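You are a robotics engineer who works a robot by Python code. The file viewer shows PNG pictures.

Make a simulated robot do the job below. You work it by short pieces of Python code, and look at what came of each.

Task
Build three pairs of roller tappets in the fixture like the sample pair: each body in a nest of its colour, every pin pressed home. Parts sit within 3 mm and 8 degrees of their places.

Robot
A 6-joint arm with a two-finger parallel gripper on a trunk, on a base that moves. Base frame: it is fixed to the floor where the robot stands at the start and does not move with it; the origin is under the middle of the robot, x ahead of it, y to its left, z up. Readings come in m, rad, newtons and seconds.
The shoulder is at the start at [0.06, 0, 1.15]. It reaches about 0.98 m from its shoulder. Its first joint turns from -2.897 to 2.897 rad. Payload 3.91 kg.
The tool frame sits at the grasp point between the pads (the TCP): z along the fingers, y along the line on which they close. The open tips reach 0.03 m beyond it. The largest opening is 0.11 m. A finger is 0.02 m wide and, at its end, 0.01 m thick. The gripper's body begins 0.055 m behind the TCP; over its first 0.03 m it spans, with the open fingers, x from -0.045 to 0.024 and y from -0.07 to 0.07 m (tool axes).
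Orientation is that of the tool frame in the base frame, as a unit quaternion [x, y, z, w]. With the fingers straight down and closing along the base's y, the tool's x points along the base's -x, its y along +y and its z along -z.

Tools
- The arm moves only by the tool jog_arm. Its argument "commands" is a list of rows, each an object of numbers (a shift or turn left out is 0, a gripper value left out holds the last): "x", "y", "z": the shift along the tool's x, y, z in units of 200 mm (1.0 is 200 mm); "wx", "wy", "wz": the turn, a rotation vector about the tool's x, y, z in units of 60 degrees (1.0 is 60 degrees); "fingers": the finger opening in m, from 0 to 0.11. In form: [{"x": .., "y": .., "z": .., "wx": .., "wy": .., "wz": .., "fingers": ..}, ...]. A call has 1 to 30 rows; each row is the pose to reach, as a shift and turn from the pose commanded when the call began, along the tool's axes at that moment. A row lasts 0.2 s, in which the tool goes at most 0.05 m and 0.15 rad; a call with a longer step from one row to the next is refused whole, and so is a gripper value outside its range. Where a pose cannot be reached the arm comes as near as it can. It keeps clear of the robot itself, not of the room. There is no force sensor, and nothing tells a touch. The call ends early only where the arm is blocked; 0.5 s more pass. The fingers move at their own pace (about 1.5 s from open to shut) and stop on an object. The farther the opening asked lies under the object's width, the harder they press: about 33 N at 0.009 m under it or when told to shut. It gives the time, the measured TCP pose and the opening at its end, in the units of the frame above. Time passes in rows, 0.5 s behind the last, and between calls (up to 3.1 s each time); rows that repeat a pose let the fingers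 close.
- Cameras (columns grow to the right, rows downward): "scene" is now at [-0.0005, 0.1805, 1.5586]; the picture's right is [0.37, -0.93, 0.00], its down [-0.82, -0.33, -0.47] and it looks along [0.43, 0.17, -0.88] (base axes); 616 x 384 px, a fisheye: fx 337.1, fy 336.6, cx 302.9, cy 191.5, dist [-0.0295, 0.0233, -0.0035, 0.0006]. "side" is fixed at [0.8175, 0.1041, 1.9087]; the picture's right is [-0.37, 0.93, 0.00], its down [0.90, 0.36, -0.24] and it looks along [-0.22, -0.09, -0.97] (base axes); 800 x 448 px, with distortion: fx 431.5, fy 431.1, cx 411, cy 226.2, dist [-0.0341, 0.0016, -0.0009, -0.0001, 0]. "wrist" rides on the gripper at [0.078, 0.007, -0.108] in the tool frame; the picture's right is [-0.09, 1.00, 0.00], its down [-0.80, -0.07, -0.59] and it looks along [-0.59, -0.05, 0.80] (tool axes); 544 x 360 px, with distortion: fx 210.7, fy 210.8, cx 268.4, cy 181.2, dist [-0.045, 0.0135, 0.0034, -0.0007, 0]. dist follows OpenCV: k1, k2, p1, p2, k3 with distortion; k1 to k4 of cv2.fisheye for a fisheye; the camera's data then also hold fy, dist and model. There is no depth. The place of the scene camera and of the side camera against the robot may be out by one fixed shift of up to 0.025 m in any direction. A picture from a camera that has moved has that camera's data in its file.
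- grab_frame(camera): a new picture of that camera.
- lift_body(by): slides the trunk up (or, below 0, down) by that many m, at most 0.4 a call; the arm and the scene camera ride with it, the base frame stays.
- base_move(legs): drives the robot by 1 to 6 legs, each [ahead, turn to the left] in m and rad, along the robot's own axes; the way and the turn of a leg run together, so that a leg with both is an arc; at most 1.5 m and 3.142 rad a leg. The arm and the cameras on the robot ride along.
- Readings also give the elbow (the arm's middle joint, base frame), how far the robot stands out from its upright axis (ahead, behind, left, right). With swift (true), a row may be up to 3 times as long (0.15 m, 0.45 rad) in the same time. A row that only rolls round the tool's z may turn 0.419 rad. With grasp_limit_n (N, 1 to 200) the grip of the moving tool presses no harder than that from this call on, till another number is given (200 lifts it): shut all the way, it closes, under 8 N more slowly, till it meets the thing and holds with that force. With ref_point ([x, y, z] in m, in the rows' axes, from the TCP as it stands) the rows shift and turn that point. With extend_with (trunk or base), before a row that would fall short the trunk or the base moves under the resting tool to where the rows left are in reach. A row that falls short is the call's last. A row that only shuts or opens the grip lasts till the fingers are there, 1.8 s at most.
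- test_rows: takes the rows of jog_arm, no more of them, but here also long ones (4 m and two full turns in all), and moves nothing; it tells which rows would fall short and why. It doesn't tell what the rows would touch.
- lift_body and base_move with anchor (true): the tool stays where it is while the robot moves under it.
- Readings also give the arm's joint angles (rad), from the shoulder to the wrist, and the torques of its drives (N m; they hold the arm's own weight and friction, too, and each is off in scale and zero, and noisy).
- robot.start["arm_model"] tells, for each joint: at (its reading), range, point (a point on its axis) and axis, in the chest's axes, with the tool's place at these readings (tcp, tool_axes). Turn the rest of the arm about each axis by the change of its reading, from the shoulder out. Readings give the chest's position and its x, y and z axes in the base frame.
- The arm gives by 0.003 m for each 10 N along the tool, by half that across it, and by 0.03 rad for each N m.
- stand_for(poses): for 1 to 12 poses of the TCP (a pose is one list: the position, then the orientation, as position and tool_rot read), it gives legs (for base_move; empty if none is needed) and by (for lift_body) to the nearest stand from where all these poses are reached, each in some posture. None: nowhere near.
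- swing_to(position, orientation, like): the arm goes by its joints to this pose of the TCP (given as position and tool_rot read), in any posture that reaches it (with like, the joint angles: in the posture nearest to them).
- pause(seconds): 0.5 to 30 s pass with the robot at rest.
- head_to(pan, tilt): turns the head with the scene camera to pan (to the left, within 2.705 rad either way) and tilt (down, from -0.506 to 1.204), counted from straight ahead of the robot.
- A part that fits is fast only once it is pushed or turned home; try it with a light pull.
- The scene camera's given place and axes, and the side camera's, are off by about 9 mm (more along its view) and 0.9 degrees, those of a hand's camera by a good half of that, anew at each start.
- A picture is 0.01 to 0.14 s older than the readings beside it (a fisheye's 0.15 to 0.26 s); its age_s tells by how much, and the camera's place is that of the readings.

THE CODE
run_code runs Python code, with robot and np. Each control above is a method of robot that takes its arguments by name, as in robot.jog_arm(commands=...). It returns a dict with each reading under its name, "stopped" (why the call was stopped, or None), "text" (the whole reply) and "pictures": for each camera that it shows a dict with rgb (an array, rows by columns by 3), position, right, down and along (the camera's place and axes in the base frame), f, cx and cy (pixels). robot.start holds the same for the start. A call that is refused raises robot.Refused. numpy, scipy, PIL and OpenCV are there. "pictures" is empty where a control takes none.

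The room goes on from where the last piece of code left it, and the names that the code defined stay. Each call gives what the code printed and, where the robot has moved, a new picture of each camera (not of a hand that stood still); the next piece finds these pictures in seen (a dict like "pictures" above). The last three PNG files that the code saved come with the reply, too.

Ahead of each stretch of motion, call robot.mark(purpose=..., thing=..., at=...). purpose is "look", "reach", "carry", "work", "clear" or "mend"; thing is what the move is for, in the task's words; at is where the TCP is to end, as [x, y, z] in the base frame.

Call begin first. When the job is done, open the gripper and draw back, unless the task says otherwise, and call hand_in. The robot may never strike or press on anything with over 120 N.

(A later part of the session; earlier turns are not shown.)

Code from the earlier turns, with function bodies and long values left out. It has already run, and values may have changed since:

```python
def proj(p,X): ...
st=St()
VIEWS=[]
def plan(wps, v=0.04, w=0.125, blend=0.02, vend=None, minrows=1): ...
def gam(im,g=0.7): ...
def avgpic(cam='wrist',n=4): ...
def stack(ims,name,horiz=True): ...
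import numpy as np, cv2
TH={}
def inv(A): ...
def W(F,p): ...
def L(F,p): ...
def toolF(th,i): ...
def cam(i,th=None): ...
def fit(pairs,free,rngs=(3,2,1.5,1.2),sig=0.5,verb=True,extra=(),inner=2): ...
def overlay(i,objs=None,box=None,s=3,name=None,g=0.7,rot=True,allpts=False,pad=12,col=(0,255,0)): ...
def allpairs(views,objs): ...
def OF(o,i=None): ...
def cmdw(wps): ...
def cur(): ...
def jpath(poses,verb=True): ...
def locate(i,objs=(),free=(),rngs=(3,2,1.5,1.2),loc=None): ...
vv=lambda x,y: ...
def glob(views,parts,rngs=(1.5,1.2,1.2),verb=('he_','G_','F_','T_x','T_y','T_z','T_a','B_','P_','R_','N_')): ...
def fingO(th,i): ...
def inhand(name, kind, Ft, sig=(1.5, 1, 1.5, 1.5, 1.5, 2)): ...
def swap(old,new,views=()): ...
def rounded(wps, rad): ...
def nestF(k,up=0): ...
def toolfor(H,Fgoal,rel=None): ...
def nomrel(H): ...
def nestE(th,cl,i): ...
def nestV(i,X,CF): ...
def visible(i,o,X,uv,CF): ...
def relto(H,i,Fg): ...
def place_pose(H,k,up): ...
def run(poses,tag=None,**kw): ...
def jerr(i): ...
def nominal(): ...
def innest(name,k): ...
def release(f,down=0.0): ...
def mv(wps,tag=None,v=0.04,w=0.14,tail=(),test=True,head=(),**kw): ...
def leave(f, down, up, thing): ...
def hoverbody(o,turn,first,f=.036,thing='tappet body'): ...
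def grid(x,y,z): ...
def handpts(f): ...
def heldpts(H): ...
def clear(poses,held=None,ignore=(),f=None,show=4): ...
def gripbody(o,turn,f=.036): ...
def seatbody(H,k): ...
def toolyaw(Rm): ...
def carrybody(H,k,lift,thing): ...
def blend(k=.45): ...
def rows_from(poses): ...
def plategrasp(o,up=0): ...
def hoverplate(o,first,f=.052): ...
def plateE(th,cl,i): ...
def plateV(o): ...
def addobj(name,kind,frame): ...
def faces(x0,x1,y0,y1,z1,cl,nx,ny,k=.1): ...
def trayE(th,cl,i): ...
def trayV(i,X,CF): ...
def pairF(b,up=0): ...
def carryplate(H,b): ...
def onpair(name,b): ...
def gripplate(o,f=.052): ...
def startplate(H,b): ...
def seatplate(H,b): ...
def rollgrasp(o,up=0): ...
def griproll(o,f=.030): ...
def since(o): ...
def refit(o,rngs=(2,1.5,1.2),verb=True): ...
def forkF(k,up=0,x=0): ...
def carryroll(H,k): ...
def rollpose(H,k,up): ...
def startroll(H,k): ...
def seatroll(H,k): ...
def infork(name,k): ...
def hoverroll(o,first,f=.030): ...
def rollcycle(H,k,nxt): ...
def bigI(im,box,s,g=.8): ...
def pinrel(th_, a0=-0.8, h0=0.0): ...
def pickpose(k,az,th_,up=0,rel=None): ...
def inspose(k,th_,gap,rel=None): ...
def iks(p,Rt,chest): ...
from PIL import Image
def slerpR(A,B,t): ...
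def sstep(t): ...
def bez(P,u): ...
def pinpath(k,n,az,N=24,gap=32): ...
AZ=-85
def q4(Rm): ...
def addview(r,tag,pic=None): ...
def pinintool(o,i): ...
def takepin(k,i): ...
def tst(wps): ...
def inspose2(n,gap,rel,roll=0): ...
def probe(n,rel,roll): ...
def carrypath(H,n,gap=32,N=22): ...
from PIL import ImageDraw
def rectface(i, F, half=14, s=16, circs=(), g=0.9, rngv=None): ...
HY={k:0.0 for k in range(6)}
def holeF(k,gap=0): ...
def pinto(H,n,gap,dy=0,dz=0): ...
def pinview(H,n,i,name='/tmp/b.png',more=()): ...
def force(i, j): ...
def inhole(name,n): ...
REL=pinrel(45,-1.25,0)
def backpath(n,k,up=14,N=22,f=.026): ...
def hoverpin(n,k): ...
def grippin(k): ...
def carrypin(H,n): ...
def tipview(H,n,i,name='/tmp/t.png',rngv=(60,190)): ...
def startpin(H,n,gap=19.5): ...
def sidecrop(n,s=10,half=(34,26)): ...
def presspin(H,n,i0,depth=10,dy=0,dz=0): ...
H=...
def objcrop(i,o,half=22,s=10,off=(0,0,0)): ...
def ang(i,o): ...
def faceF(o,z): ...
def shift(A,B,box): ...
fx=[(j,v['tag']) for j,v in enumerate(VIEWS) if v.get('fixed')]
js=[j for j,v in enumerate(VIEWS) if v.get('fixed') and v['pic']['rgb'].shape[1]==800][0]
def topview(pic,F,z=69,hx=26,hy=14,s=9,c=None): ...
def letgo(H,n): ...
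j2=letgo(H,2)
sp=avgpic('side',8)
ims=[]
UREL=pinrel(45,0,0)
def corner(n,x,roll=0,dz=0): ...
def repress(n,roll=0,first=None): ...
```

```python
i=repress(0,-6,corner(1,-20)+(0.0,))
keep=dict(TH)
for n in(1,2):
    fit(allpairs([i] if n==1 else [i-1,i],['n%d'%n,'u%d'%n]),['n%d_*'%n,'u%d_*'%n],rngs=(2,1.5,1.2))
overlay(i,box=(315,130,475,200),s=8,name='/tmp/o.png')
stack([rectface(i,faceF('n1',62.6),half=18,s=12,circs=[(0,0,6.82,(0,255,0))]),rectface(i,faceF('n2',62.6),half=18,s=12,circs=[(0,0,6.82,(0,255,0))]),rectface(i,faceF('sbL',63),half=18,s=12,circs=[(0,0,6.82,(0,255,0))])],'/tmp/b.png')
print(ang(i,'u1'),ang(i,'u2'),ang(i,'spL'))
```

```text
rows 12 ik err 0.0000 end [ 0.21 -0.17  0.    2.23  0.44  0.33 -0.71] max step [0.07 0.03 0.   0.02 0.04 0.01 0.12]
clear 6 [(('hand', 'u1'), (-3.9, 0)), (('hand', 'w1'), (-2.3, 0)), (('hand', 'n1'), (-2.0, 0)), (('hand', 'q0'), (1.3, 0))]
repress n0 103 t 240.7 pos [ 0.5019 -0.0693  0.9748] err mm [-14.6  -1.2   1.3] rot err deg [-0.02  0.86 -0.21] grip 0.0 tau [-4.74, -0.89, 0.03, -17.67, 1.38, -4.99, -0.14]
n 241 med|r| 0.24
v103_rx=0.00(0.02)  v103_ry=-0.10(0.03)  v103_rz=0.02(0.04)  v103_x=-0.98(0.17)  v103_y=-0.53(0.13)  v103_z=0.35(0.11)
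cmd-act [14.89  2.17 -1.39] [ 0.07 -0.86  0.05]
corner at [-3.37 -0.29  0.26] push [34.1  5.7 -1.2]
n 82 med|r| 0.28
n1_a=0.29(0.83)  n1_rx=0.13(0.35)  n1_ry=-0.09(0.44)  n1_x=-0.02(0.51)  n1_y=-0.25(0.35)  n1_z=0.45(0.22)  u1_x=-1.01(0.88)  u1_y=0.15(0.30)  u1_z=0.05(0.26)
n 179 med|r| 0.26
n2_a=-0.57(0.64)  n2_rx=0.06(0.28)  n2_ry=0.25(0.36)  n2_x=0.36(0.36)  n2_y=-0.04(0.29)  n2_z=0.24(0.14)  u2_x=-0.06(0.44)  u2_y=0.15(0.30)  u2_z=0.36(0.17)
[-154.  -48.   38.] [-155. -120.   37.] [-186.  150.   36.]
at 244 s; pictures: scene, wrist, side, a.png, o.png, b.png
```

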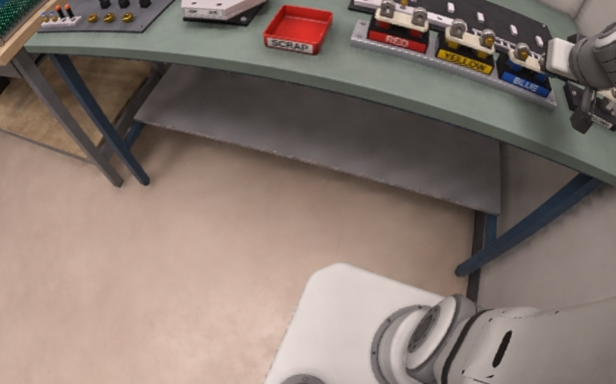

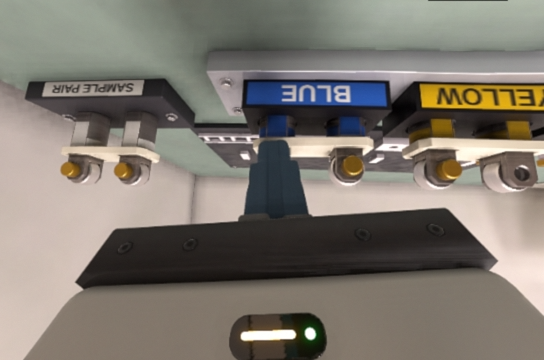

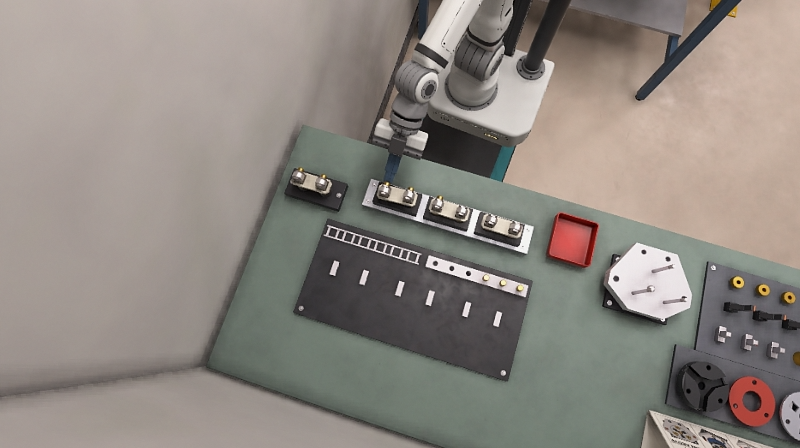

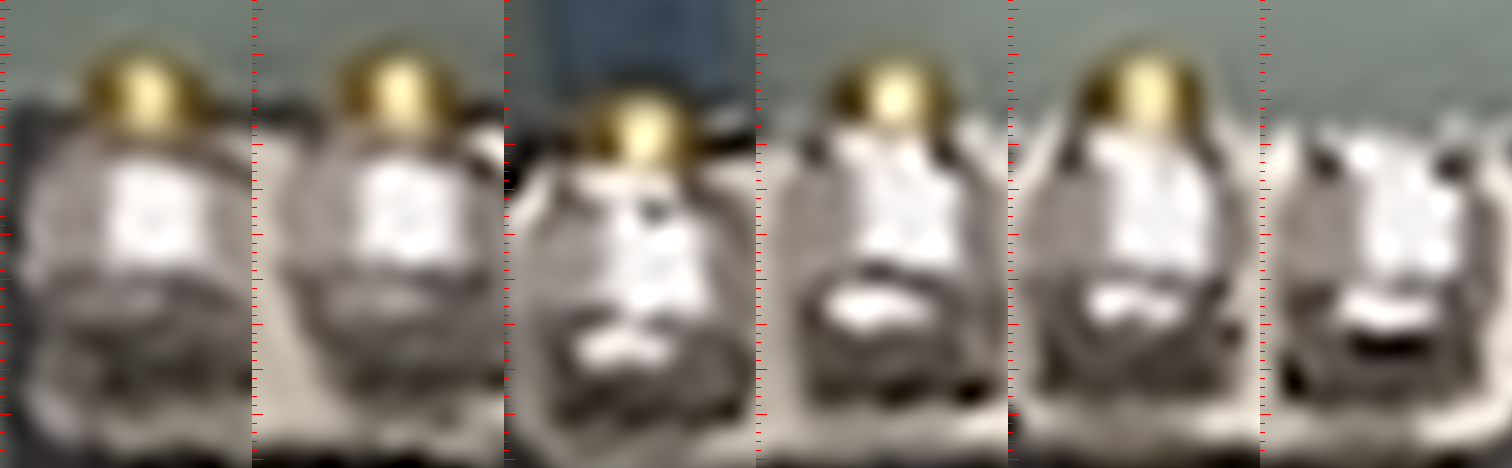

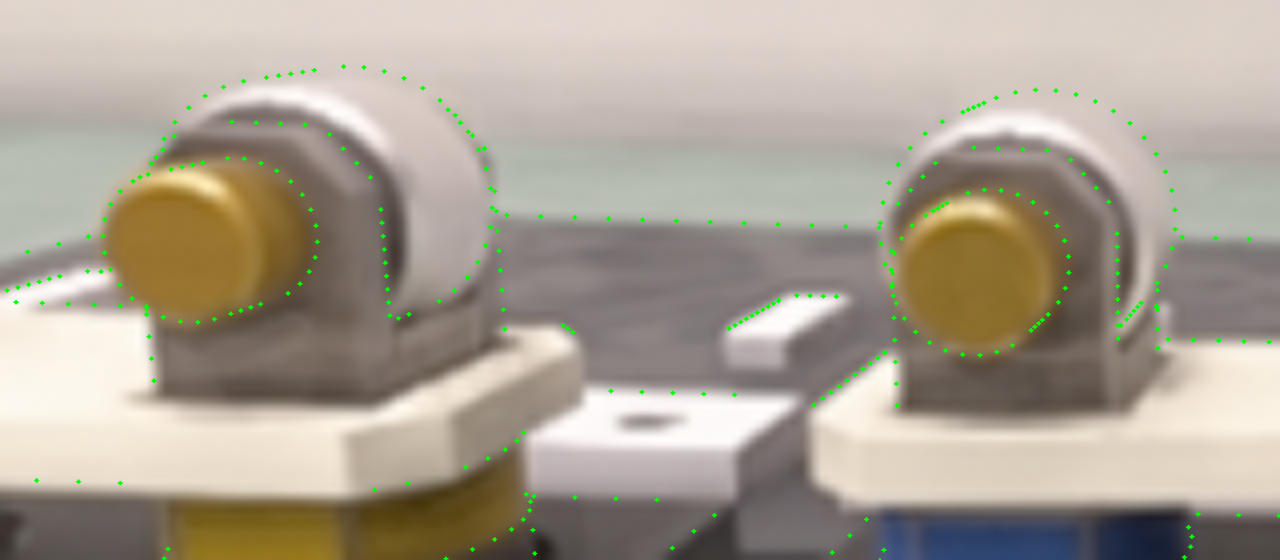

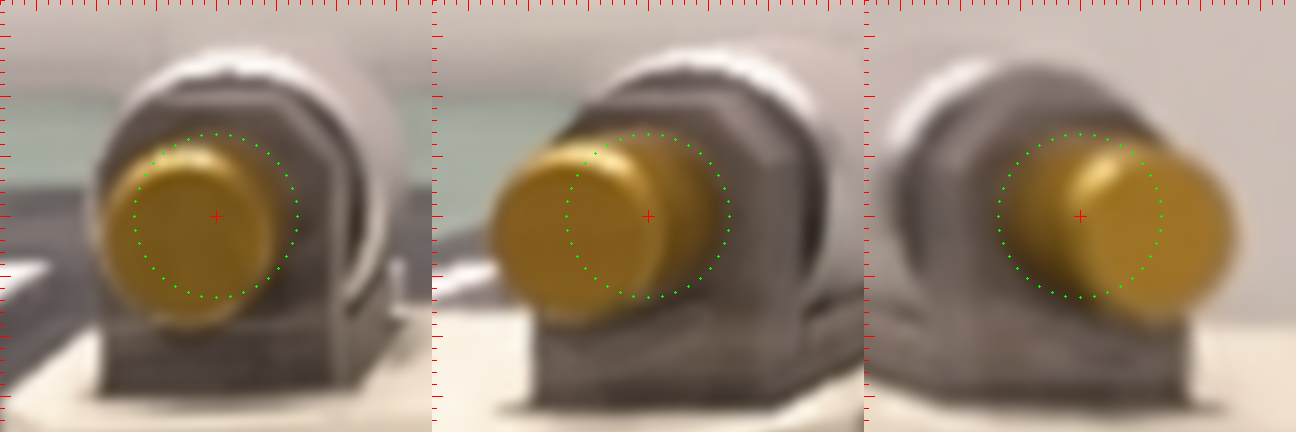

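```python
def backpath(n,k,up=14,N=22,f=.026,start=None):
    Rc,pc=cur(); p1,R1=pickpose(k,AZ,45,up,REL); ax=holeF(n)[0][:,0]
    if start is None: a1=pc+Rc@REL[1]-ax*.010+[0,0,.004]; out=[(a1-Rc@REL[1],Rc,f,.014)]
    else: Rc=start[1]; a1=start[0]+Rc@REL[1]; out=[(start[0],Rc,st.f,.014)]
    b=p1+R1@REL[1]
    for u in np.linspace(0,1,N)[1:]:
        c=bez([a1,a1-ax*.035+[0,0,.02],a1-ax*.01+[0,0,.11],b+[0,0,.11],b],u); t=(u-.1)/.86
        Rm=slerpR(Rc,R1,np.clip(t,0,1)*.6+.4*sstep(t))
        out.append((c-Rm@REL[1],Rm,f,.04 if u<.95 else .014))
    return out
def hoverpin(n,k,start=None):
    w=backpath(n,k,start=start); c=cmdw(w[:1]); st.dp=np.array([1.5,1.0,-.4])/1e3; st.dR=np.eye(3)
    if start is None: w[0]=(c[0][0]-st.dp,c[0][1])+w[0][2:]
    pl=plan(cmdw(w),.04,.14); jpath(pl); keep=st.p,st.R; st.p,st.R=pl[2][:2]; o=clear(pl[3:],show=4); st.p,st.R=keep
    assert min(v[0] for v in o.values())>4
    robot.mark(purpose='reach',thing='pin',at=pickpose(k,AZ,45,0,REL)[0].tolist())
    mv(w,'hover pi%d'%k); i=len(VIEWS)-1; locate(i)
    fit(allpairs([i],['pi%d'%k]),['pi%d_*'%k],rngs=(2,1.5,1.2))
    overlay(i,box=(100,40,380,240),s=4,name='/tmp/o.png'); return i
TH['u0_x']=0; TH['u1_x']=0
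i=hoverpin(0,3,start=corner(0,-13,-6))
assert abs(TH['pi3_x'])<.8 and abs(TH['pi3_y'])<.8
i,d=grippin(3)
if abs(st.last['grip_width']-.0124)<.0007 and .2<d[2]<2.4 and abs(d[1])<1.6:
    H=takepin(3,i); i=carrypin(H,3); stack(tipview(H,3,i)+[sidecrop(3,8)],'/tmp/t.png')
```

```text
rows 22 ik err 0.0000 end [-0.1   0.53  0.    1.39  0.82  1.32  1.34] max step [0.03 0.06 0.   0.09 0.17 0.13 0.29]
clear 19 [(('hand', 'pi3'), (8.1, 18)), (('hand', 'u0'), (18.0, 0)), (('hand', 'pi4'), (22.5, 18)), (('hand', 'n0'), (22.7, 0))]
hover pi3 104 t 249.1 pos [0.6413 0.2069 0.953 ] err mm [-0.2  0.3  0.6] rot err deg [-0.24 -0.19  0.1 ] grip 0.0257 tau [0.23, -20.21, -0.13, -8.09, 0.71, -0.02, -0.09]
n 162 med|r| 0.12
v104_rx=0.02(0.05)  v104_ry=-0.01(0.04)  v104_rz=-0.03(0.03)  v104_x=-0.07(0.09)  v104_y=0.15(0.12)  v104_z=0.06(0.13)
cmd-act [ 1.32  0.71 -0.62] [ 0.2   0.2  -0.09]
n 35 med|r| 0.26
pi3_x=-0.14(0.13)  pi3_y=0.17(0.15)  pi3_z=0.01(0.10)
grip pi3 105 t 250.6 pos [0.6398 0.2076 0.9388] err mm [-1.6  0.8  0.5] rot err deg [ 0.09 -0.03  0.13] grip 0.0124 tau [0.48, -20.4, -0.22, -8.27, 0.78, 0.06, -0.07]
n 140 med|r| 0.09
v105_rx=-0.01(0.05)  v105_ry=0.00(0.04)  v105_rz=-0.03(0.04)  v105_x=0.38(0.10)  v105_y=-0.09(0.11)  v105_z=0.07(0.12)
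cmd-act [ 1.68 -0.31 -0.07] [-0.12  0.04 -0.15]
corner U minus head underside [-0.05  1.47  0.88]
Hpi3 rel [-11.66   0.    29.58] nominal [-10.88   0.    30.88]
rows 20 ik err 0.0000 end [-0.36 -0.29  0.    2.34 -0.54  0.38  0.7 ] max step [0.02 0.07 0.   0.09 0.15 0.13 0.07]
clear 18 [(('held', 'n3'), (8.0, 17)), (('held', 'q1'), (10.7, 17)), (('held', 'tray'), (13.3, 0)), (('held', 'w3'), (13.4, 17))]
front n3 106 t 255.1 pos [0.452  0.1065 0.9732] err mm [-4.5 -0.1  0.9] rot err deg [ 0.11 -0.07  0.11] grip 0.0123 tau [-0.2, -3.7, -0.2, -8.55, -0.19, -0.69, -0.06]
n 216 med|r| 0.23
v106_rx=-0.05(0.03)  v106_ry=-0.03(0.04)  v106_rz=0.02(0.04)  v106_x=0.60(0.19)  v106_y=0.05(0.20)  v106_z=0.33(0.11)
cmd-act [ 2.81 -0.07 -1.5 ] [-0.07  0.14 -0.14]
pin to hole (array([-33.91,   1.02,   1.07]), array([ 0.05, -0.15,  0.14]))
at 256 s; pictures: scene, wrist, side, b.png, o.png, t.png
```

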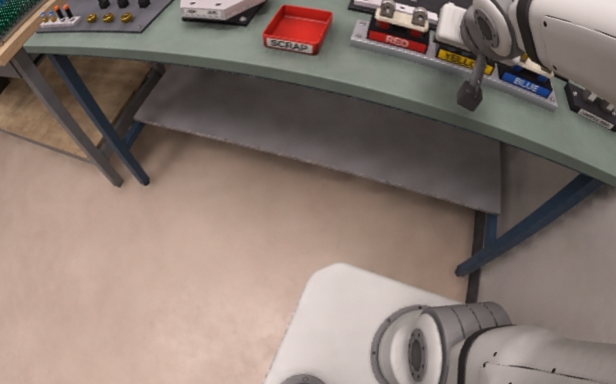

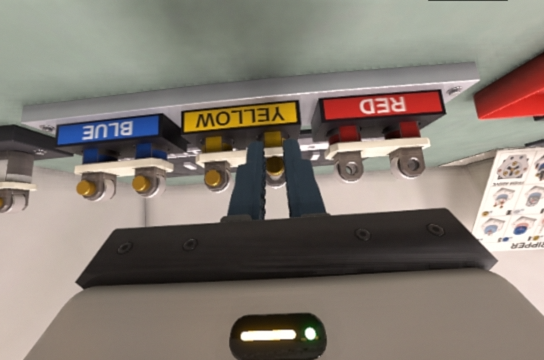

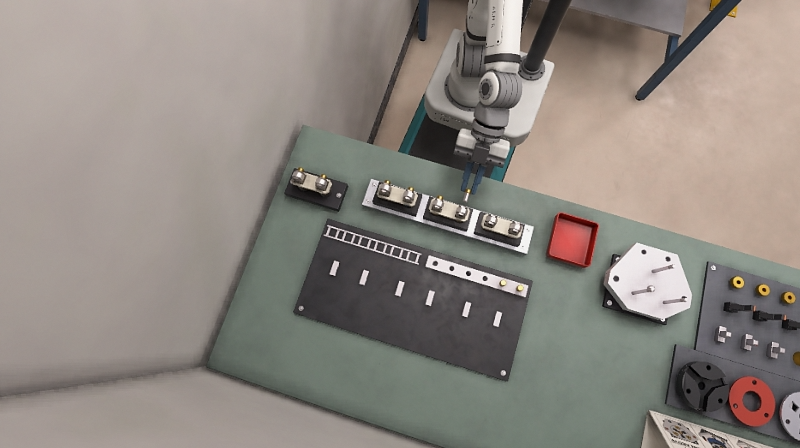

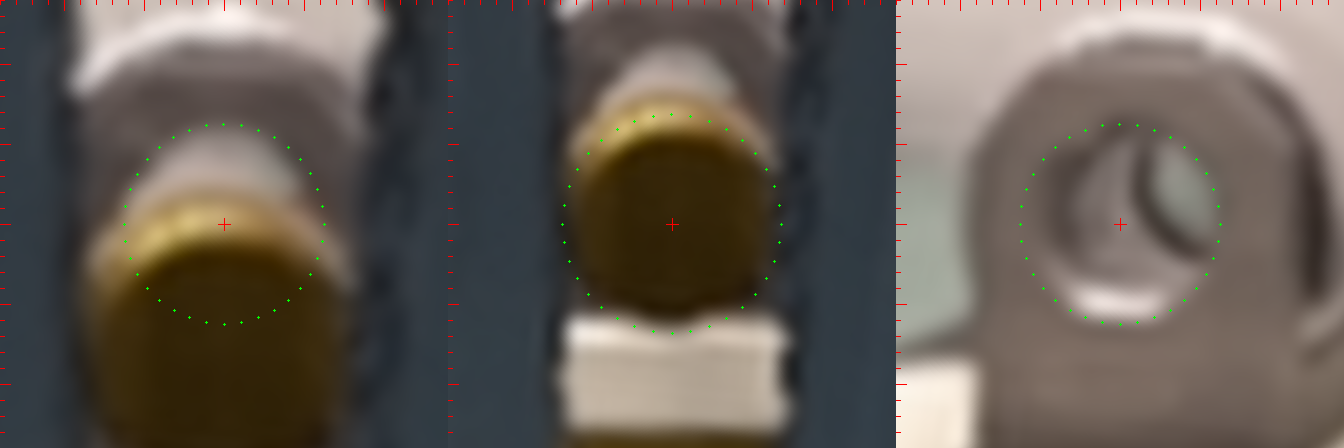

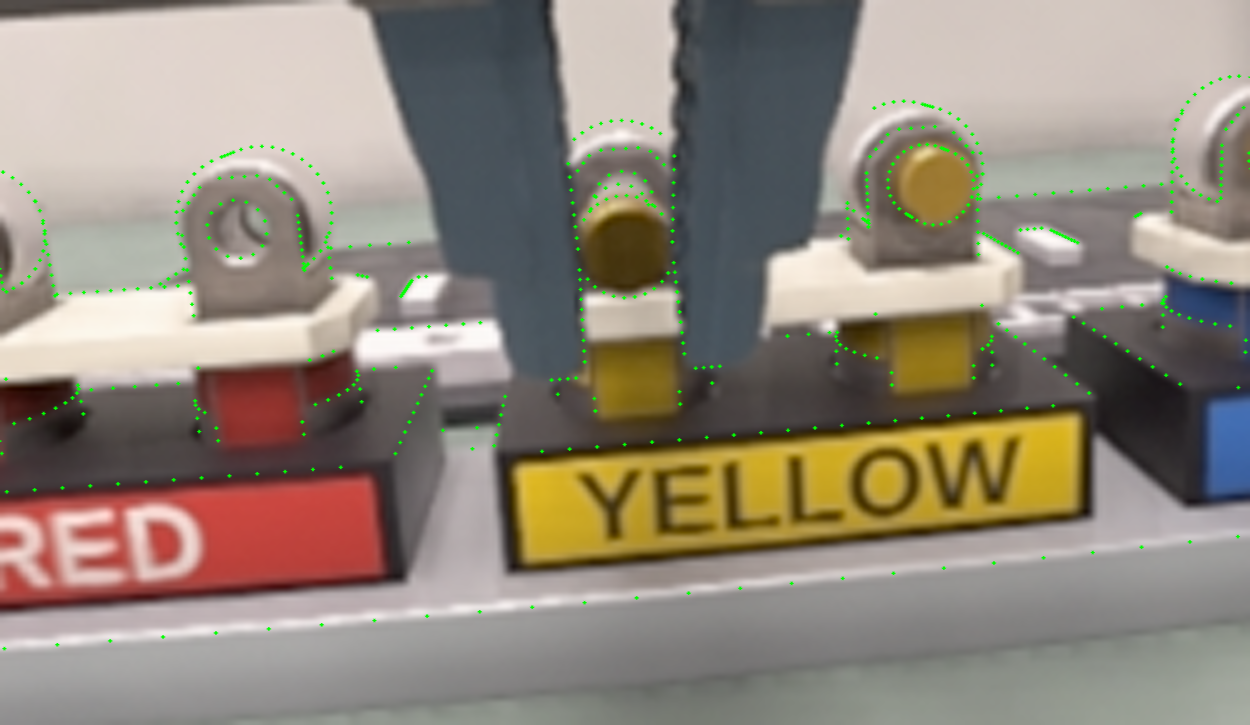

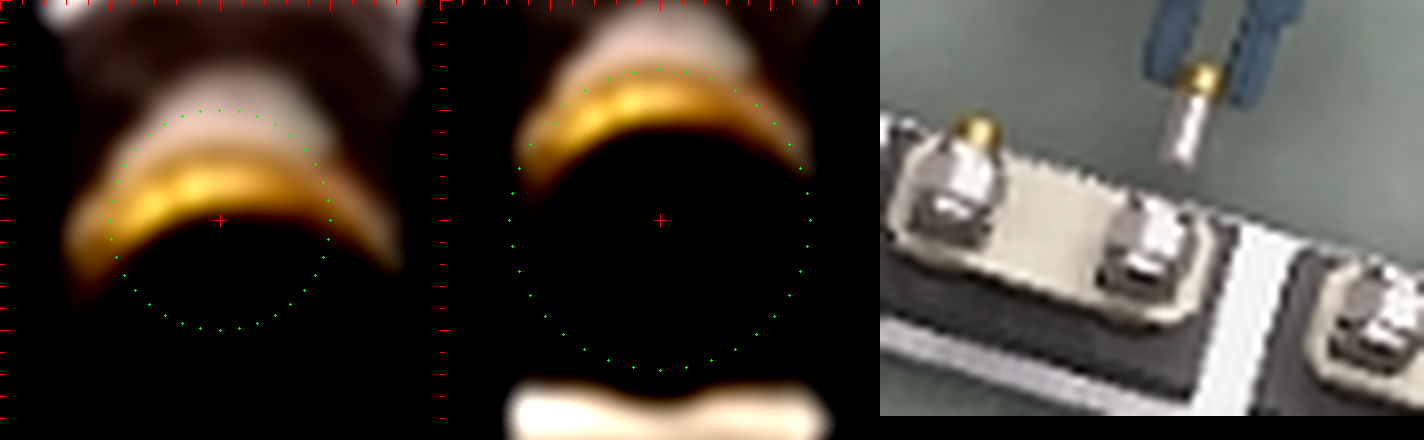

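```python
HY[3]=-.1; HY[4]=-.4
def tops(names=('sbL','n1','n2','n3','n4','n5'),n=6):
    sp=avgpic('side',n); return [topview(sp,OF(o))[0] for o in names]
def presspin(H,n,i0,depth=17,dy=0,dz=0):
    mv([pinto(H,n,18.5,dy,dz)+(0.0,.002),pinto(H,n,11,dy,dz)+(0.0,.004)],'feed pin n%d'%n,v=.004)
    i=len(VIEWS)-1; locate(i); t=relto(H,i,holeF(n))[0]; F=force(i,i0); print('fed',t,'push',F)
    if t[0]<-13.5 or F[0]>7: pinview(H,n,i); return i,False
    mv([pinto(H,n,-depth,dy,dz+.4)+(0.0,)],'press pin n%d'%n,v=.0045)
    i=len(VIEWS)-1; locate(i); t=relto(H,i,holeF(n))[0]; print('pressed',t,'push',force(i,i0)); pinview(H,n,i)
    stack(tops(),'/tmp/a.png')
    return i,t[0]>3.5
i=startpin(H,3); I0={3:i}
t=relto(H,i,holeF(3))[0]
if abs(t[1])<1.2 and abs(t[2])<1.4 and force(i,i-1)[0]<4:
    i,ok=presspin(H,3,i); print(ok)
```

```text
start pin n3 107 t 257.1 pos [0.4665 0.1078 0.9736] err mm [-3.7  0.5  2.1] rot err deg [ 0.14 -0.14  0.18] grip 0.0123 tau [0.61, -3.95, -0.15, -8.95, -0.2, -0.85, 0.0]
n 220 med|r| 0.24
v107_rx=0.02(0.03)  v107_ry=0.00(0.04)  v107_rz=-0.01(0.04)  v107_x=0.47(0.17)  v107_y=-0.05(0.17)  v107_z=-0.69(0.10)
cmd-act [ 2.96  0.47 -1.44] [-0.06  0.19 -0.18]
pin to hole (array([-20.44,  -0.11,   0.2 ]), array([ 0.02, -0.12,  0.11]))
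push [ 1.8 -1.   0.3]
feed pin n3 108 t 258.4 pos [0.4762 0.1071 0.9739] err mm [-3.4 -1.2  2.6] rot err deg [-0.11 -0.02  0.05] grip 0.0123 tau [1.26, -3.32, 0.02, -8.44, -0.11, -0.93, -0.06]
n 226 med|r| 0.19
v108_rx=0.04(0.03)  v108_ry=-0.01(0.04)  v108_rz=0.03(0.04)  v108_x=0.22(0.16)  v108_y=0.67(0.16)  v108_z=-0.82(0.10)
cmd-act [ 3.49 -0.   -1.46] [ 0.03  0.06 -0.24]
fed [-11.52   0.54  -0.05] push [ 2.3 -0.4 -1.8]
press pin n3 109 t 261.4 pos [0.4921 0.11   0.9739] err mm [-15.9  -0.3   2.2] rot err deg [-0.12  0.69  0.17] grip 0.0124 tau [2.27, -0.68, -0.26, -16.11, -1.02, -4.67, -0.08]
n 214 med|r| 0.18
v109_rx=0.02(0.03)  v109_ry=-0.08(0.03)  v109_rz=-0.01(0.04)  v109_x=-0.69(0.13)  v109_y=0.15(0.14)  v109_z=0.28(0.10)
cmd-act [15.05  0.27 -2.21] [ 0.17 -0.72 -0.15]
pressed [5.28 0.68 0.75] push [28.5  3.7 -2.1]
pin to hole (array([5.28, 0.68, 0.75]), array([-0.08,  0.79, -0.1 ]))
True
at 264 s; pictures: scene, wrist, side, b.png, a.png
```

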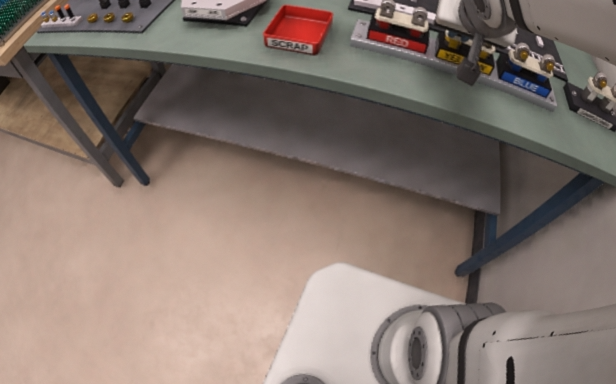

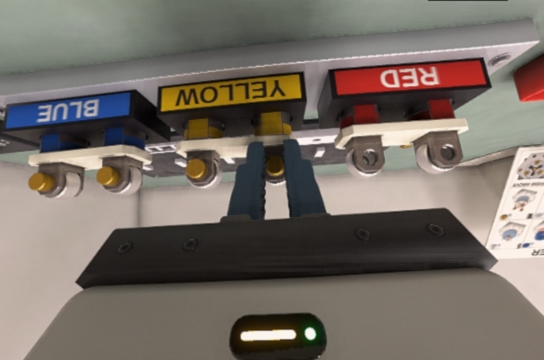

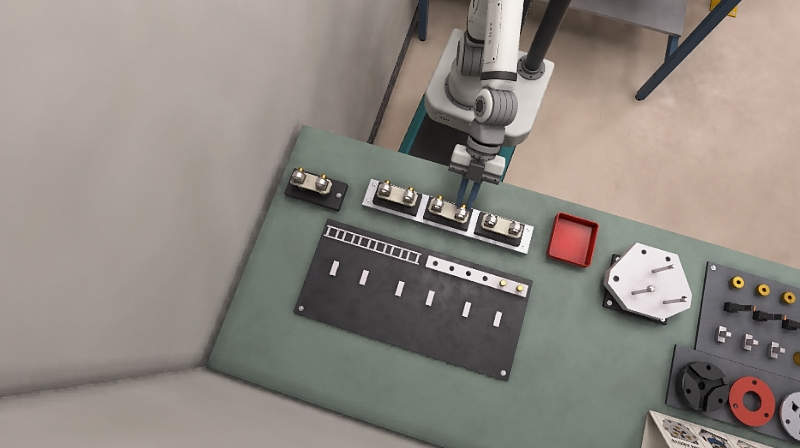

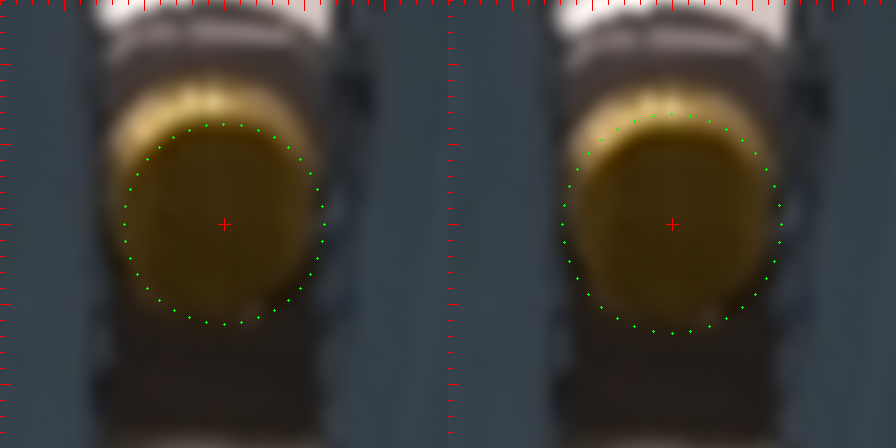

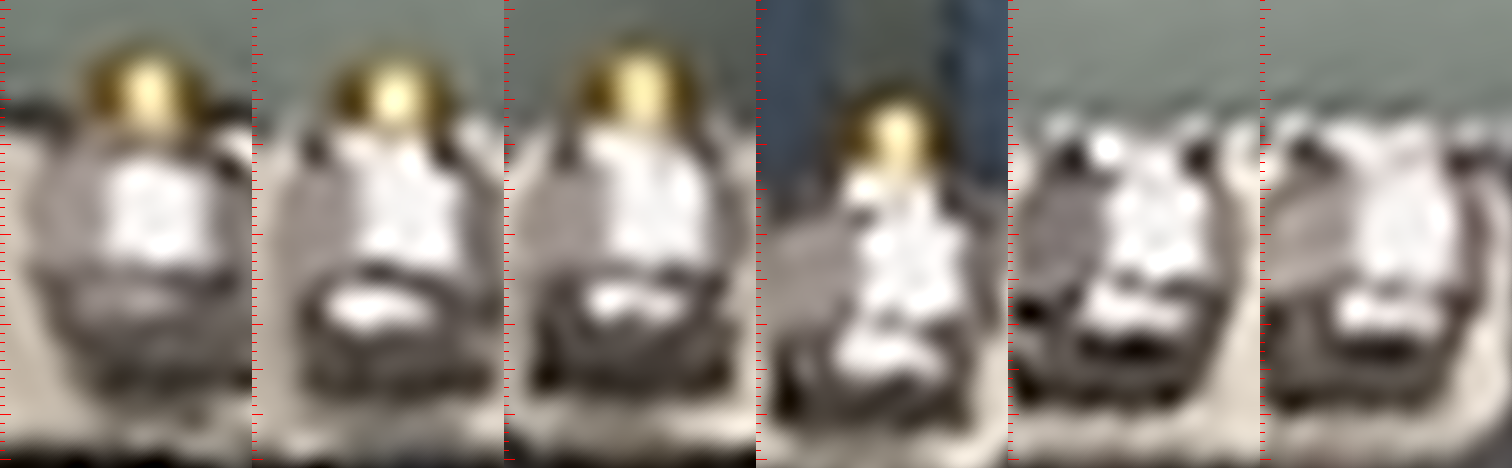

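```python
def pullpin(H,n,i0,gap=5.5):
    st.dp=np.array([.3,.4,-.5])/1e3; st.dR=np.eye(3)
    mv([pinto(H,n,gap)+(0.0,)],'pull pin n%d'%n,v=.008)
    i=len(VIEWS)-1; locate(i); t=relto(H,i,holeF(n))[0]; print('pulled',t,'push',force(i,i0)); stack(tops(),'/tmp/a.png'); pinview(H,n,i,'/tmp/c.png'); return i
i=pullpin(H,3,I0[3])
keep=dict(TH)
for n in(0,1): fit(allpairs([106,107,108,109,110],['n%d'%n,'u%d'%n]),['n%d_*'%n,'u%d_*'%n],rngs=(2,1.5,1.2))
```

```text
pull pin n3 110 t 269.2 pos [0.4836 0.1099 0.9718] err mm [ 1.2  1.2 -0.5] rot err deg [-0.16 -0.23 -0.12] grip 0.0124 tau [0.54, -5.88, 0.26, -6.58, 0.12, 0.15, -0.09]
n 218 med|r| 0.26
v110_rx=0.02(0.03)  v110_ry=-0.07(0.03)  v110_rz=0.04(0.04)  v110_x=-0.63(0.18)  v110_y=-0.21(0.16)  v110_z=0.43(0.10)
cmd-act [-0.2  -0.19  0.26] [0.06 0.27 0.02]
pulled [-4.89  0.52 -0.63] push [-9.5 -1.8  1.4]
pin to hole (array([-4.89,  0.52, -0.63]), array([-0.09, -0.27, -0.02]))
n 405 med|r| 0.41
n0_a=-2.27(0.48)  n0_rx=0.16(0.31)  n0_ry=0.36(0.33)  n0_x=0.21(0.34)  n0_y=-0.29(0.37)  n0_z=0.38(0.13)  u0_x=-0.57(0.35)  u0_y=0.00(0.36)  u0_z=0.02(0.16)
n 453 med|r| 0.32
n1_a=-1.96(0.55)  n1_rx=0.34(0.29)  n1_ry=-0.19(0.34)  n1_x=0.28(0.37)  n1_y=0.00(0.32)  n1_z=-0.03(0.14)  u1_x=0.00(0.46)  u1_y=-0.12(0.34)  u1_z=0.61(0.14)
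at 272 s; pictures: scene, wrist, side, a.png, c.png
```

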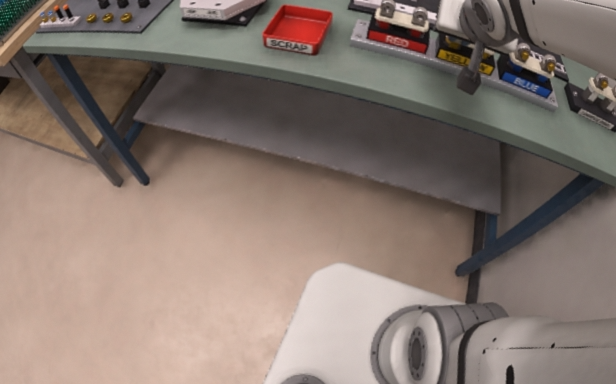

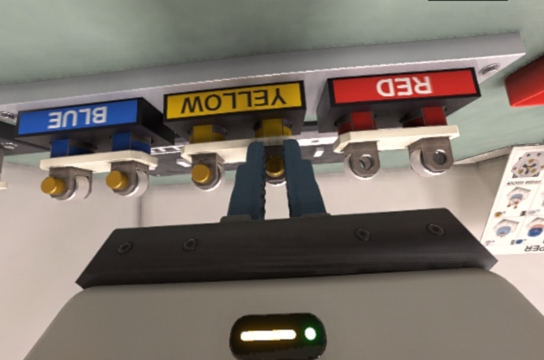

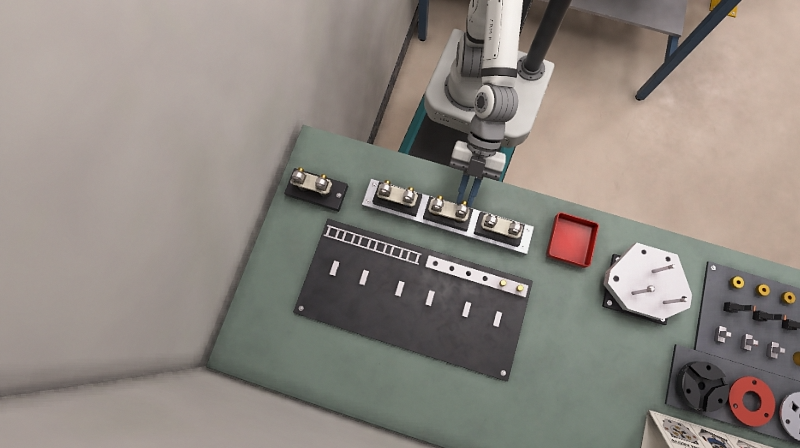

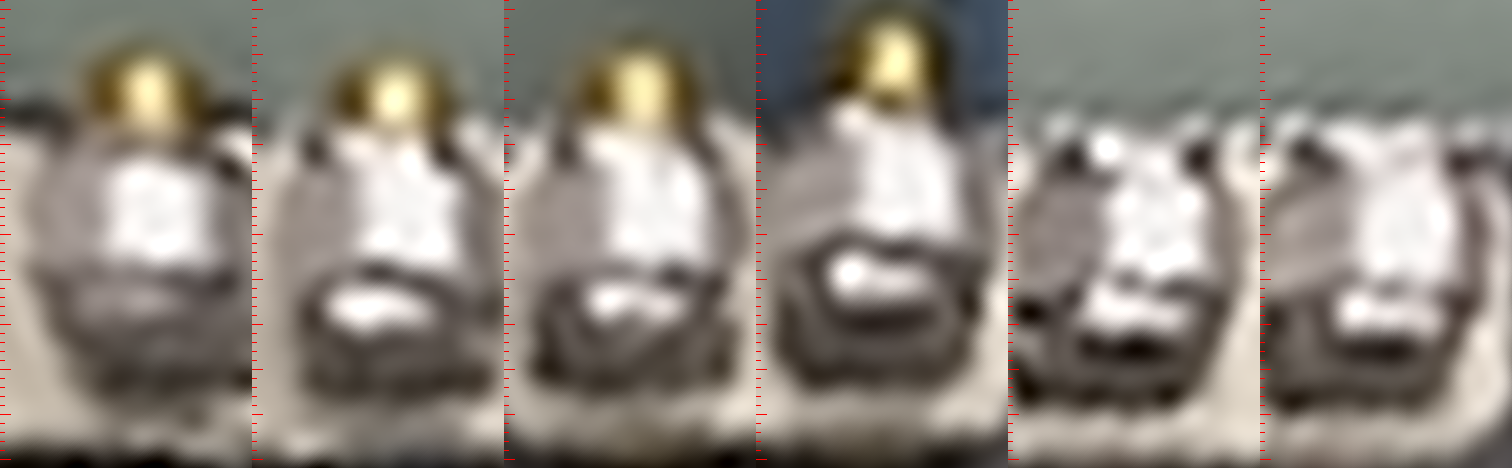

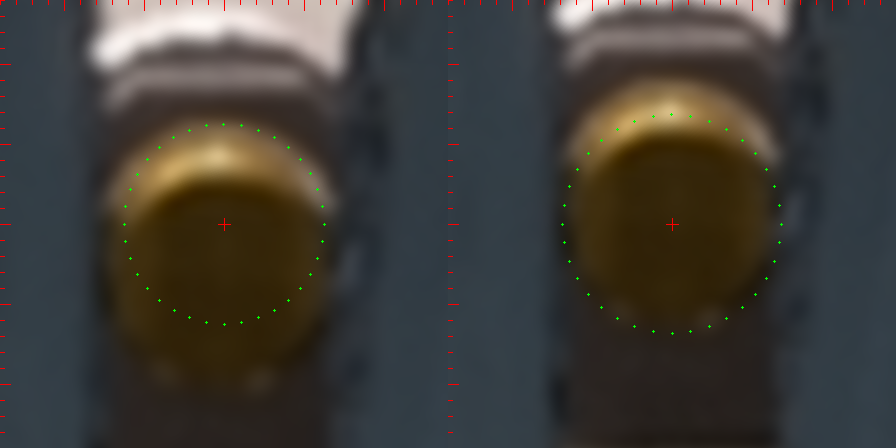

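```python
st.dp=np.array([2.8,.3,-1.2])/1e3; st.dR=np.eye(3)
robot.mark(purpose='mend',thing='pin',at=pinto(H,3,0)[0].tolist())
mv([pinto(H,3,-16,.3,.4)+(0.0,)],'press again n3',v=.005)
i=len(VIEWS)-1; locate(i); t=relto(H,i,holeF(3))[0]; print('pressed',t,'push',force(i,I0[3]))
assert t[0]>4
j=letgo(H,3); stack(tops(n=3),'/tmp/a.png')
i=hoverpin(3,4)
assert abs(TH['pi4_x'])<.8 and abs(TH['pi4_y'])<.8
i,d=grippin(4)
if abs(st.last['grip_width']-.0124)<.0007 and .2<d[2]<2.4 and abs(d[1])<1.8:
    H=takepin(4,i); i=carrypin(H,4); stack(tipview(H,4,i)+[sidecrop(4,8)],'/tmp/t.png'); stack(tops(n=3),'/tmp/a.png')
```

```text
press again n3 111 t 274.1 pos [0.4924 0.1095 0.9752] err mm [-13.9  -1.3   3.2] rot err deg [-0.27  0.9  -0.27] grip 0.0124 tau [2.55, -2.26, 0.01, -17.66, -1.11, -5.25, -0.05]
n 211 med|r| 0.19
v111_rx=0.03(0.03)  v111_ry=-0.04(0.03)  v111_rz=0.02(0.04)  v111_x=-0.55(0.13)  v111_y=0.22(0.14)  v111_z=-0.34(0.10)
cmd-act [13.35  0.91 -2.12] [ 0.25 -0.97  0.25]
pressed [5.21 0.45 0.82] push [29.4  3.6  0.8]
let go n3 112 t 276.7 pos [0.4877 0.1093 0.9716] err mm [-2.2 -0.2 -0.6] rot err deg [-0.05 -0.18 -0.08] grip 0.0244 tau [0.37, -4.92, -0.04, -8.77, -0.02, -0.74, -0.1]
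n 201 med|r| 0.23
v112_rx=0.05(0.03)  v112_ry=-0.05(0.04)  v112_rz=-0.02(0.04)  v112_x=0.17(0.15)  v112_y=0.20(0.16)  v112_z=-0.22(0.10)
cmd-act [1.54 0.23 0.64] [-0.03  0.23  0.09]
rows 20 ik err 0.0000 end [-0.17  0.53  0.    1.38  0.83  1.28  1.38] max step [0.02 0.06 0.   0.09 0.15 0.13 0.08]
clear 17 [(('hand', 'pi4'), (8.1, 16)), (('hand', 'u3'), (21.8, 0)), (('hand', 'pi5'), (22.5, 16)), (('hand', 'n3'), (23.3, 0))]
hover pi4 113 t 281.2 pos [0.6366 0.2468 0.9516] err mm [-1.3  0.3 -0.9] rot err deg [0.18 0.11 0.04] grip 0.0263 tau [0.17, -20.93, 0.03, -8.23, 0.73, -0.05, -0.14]
n 125 med|r| 0.12
v113_rx=-0.01(0.05)  v113_ry=-0.03(0.04)  v113_rz=-0.03(0.03)  v113_x=0.15(0.10)  v113_y=0.18(0.12)  v113_z=0.27(0.16)
cmd-act [ 1.41  0.06 -0.04] [-0.23 -0.02  0.04]
n 36 med|r| 0.34
pi4_x=-0.03(0.12)  pi4_y=0.08(0.15)  pi4_z=0.01(0.10)
grip pi4 114 t 282.8 pos [0.6356 0.2466 0.9388] err mm [-2.5  0.3  0.2] rot err deg [0.2  0.18 0.02] grip 0.0122 tau [-0.03, -20.47, 0.04, -8.43, 0.81, 0.05, -0.1]
n 96 med|r| 0.10
v114_rx=-0.00(0.05)  v114_ry=-0.04(0.04)  v114_rz=-0.03(0.03)  v114_x=0.35(0.12)  v114_y=0.29(0.11)  v114_z=0.28(0.16)
cmd-act [1.81 0.94 0.24] [-0.18 -0.08  0.06]
corner U minus head underside [-0.1  -0.18  0.83]
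Hpi4 rel [-10.47   0.    30.7 ] nominal [-10.88   0.    30.88]
rows 20 ik err 0.0000 end [-0.59 -0.22  0.    2.28 -0.79  0.5   1.09] max step [0.04 0.07 0.   0.09 0.19 0.09 0.08]
clear 18 [(('held', 'n4'), (8.0, 17)), (('held', 'q2'), (10.7, 17)), (('held', 'w4'), (13.4, 17)), (('held', 'tray'), (13.6, 0))]
front n4 115 t 287.5 pos [0.4497 0.1763 0.9746] err mm [-1.   0.6  0.7] rot err deg [ 0.06 -0.22 -0.03] grip 0.0122 tau [1.04, -5.05, 0.11, -8.74, -0.29, -0.66, 0.0]
n 202 med|r| 0.23
v115_rx=0.03(0.03)  v115_ry=-0.00(0.04)  v115_rz=0.02(0.05)  v115_x=0.53(0.21)  v115_y=-0.07(0.20)  v115_z=-0.41(0.13)
cmd-act [ 1.32 -0.19  0.03] [-0.06  0.14 -0.04]
pin to hole (array([-32.4 ,   0.96,  -0.46]), array([ 0.04, -0.14,  0.04]))
at 287 s; pictures: scene, wrist, side, o.png, t.png, a.png
```

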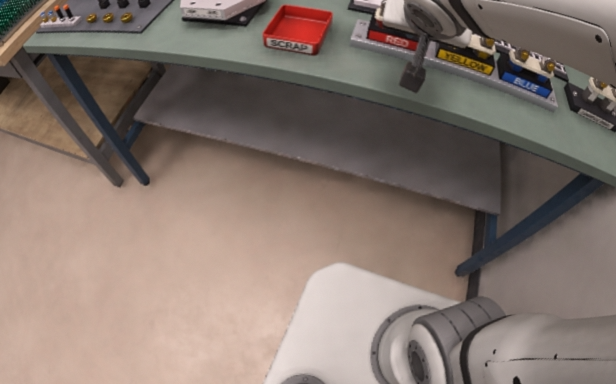

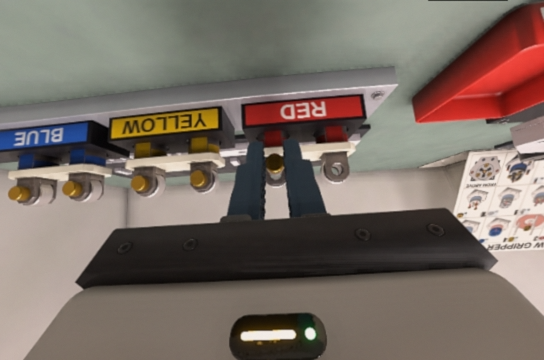

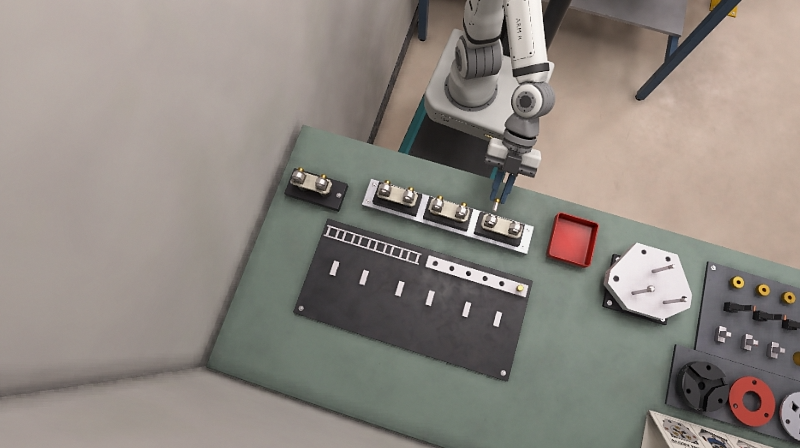

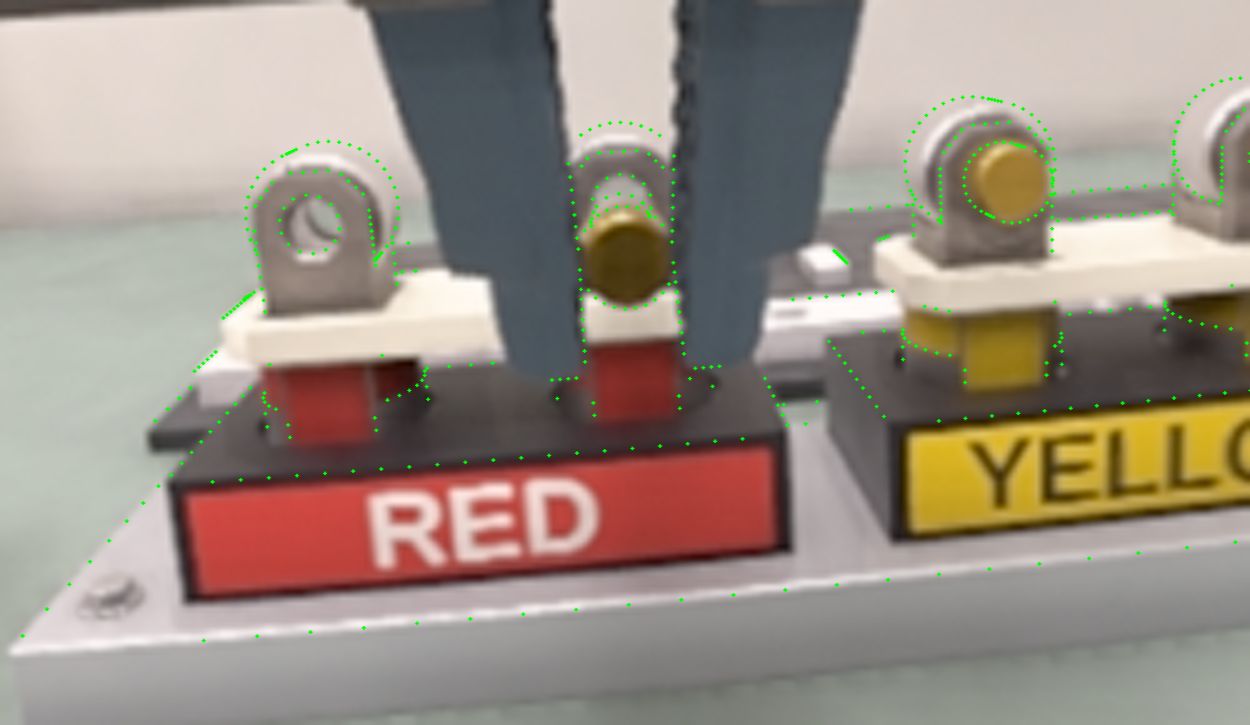

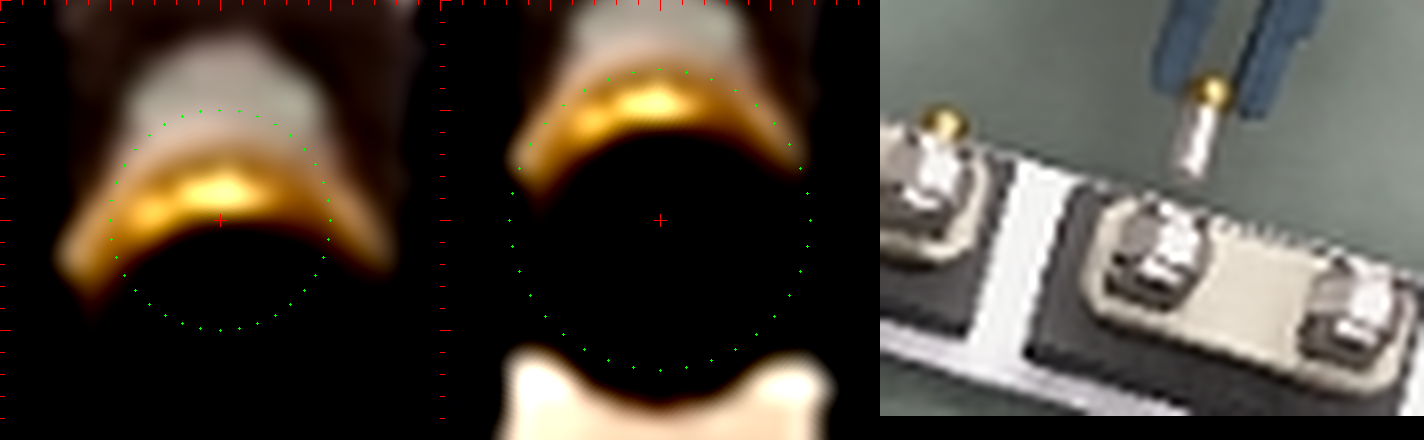

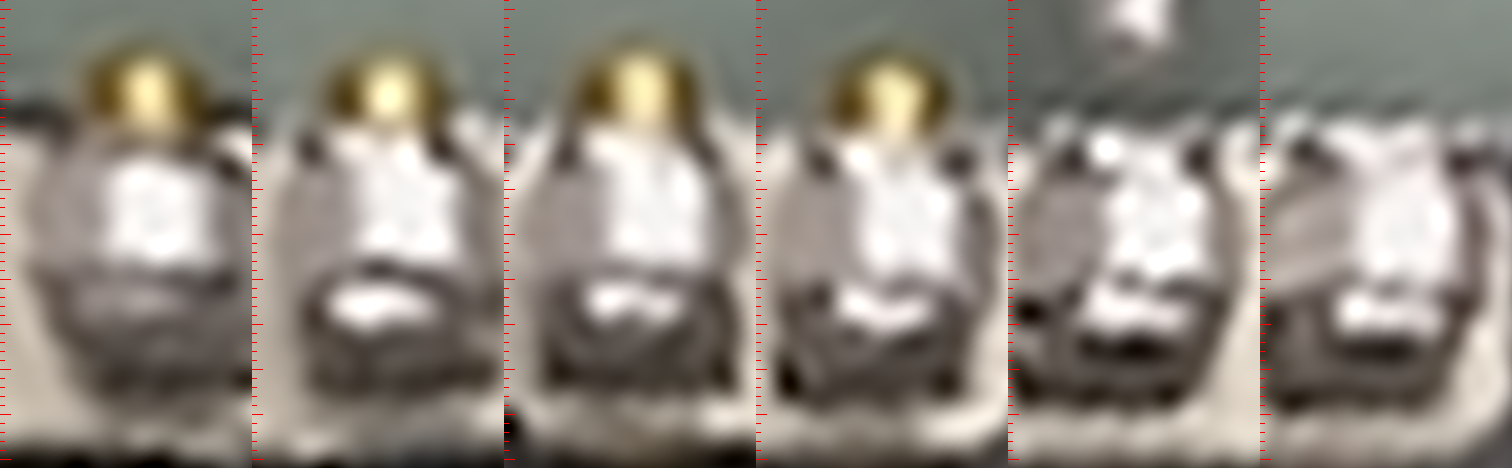

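```python
TH[H+'_a']=.5
i=startpin(H,4); I0[4]=i; Image.open('/tmp/b.png').save('/tmp/st.png')
t=relto(H,i,holeF(4))[0]
if abs(t[1])<1.2 and abs(t[2])<1.4 and force(i,i-1)[0]<4:
    i,ok=presspin(H,4,i,depth=16); print(ok)
```

```text
start pin n4 116 t 288.7 pos [0.4624 0.177  0.9744] err mm [-1.2  0.5  0.5] rot err deg [-0.   -0.14  0.08] grip 0.0122 tau [0.8, -5.11, -0.02, -8.75, -0.33, -0.57, -0.04]
n 200 med|r| 0.17
v116_rx=0.02(0.03)  v116_ry=-0.01(0.04)  v116_rz=0.01(0.04)  v116_x=0.51(0.19)  v116_y=-0.11(0.17)  v116_z=0.10(0.12)
cmd-act [ 0.47 -0.19 -0.85] [-0.03  0.12 -0.15]
pin to hole (array([-18.67,   0.34,   0.34]), array([-0.  , -0.05,  0.13]))
push [-0.9 -0.1  0.4]
feed pin n4 117 t 290.3 pos [0.4684 0.1781 0.9749] err mm [-2.8  1.2  1.3] rot err deg [ 0.11 -0.29  0.25] grip 0.0122 tau [0.34, -4.83, -0.07, -7.79, -0.24, -0.4, -0.08]
n 199 med|r| 0.16
v117_rx=-0.00(0.03)  v117_ry=-0.02(0.04)  v117_rz=0.04(0.04)  v117_x=0.33(0.18)  v117_y=-0.16(0.16)  v117_z=-0.36(0.12)
cmd-act [ 2.71  0.03 -1.05] [-0.11  0.36 -0.25]
fed [-13.19   0.05   0.32] push [-1.9  0.1 -0.9]
press pin n4 118 t 292.3 pos [0.4866 0.1793 0.9773] err mm [-13.8  -0.2   3.5] rot err deg [-0.27  0.79  0.43] grip 0.0122 tau [5.94, -2.86, -0.23, -16.37, -1.95, -3.2, 0.0]
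n 174 med|r| 0.20
v118_rx=0.04(0.03)  v118_ry=-0.07(0.04)  v118_rz=-0.02(0.04)  v118_x=-1.01(0.15)  v118_y=-0.01(0.15)  v118_z=-0.15(0.11)
cmd-act [13.47  0.63 -2.18] [ 0.23 -0.86 -0.36]
pressed [4.91 0.33 0.91] push [29.7  1.4 -0.5]
pin to hole (array([4.91, 0.33, 0.91]), array([-0.23,  1.24,  0.11]))
True
at 292 s; pictures: scene, wrist, side, st.png, b.png, a.png
```

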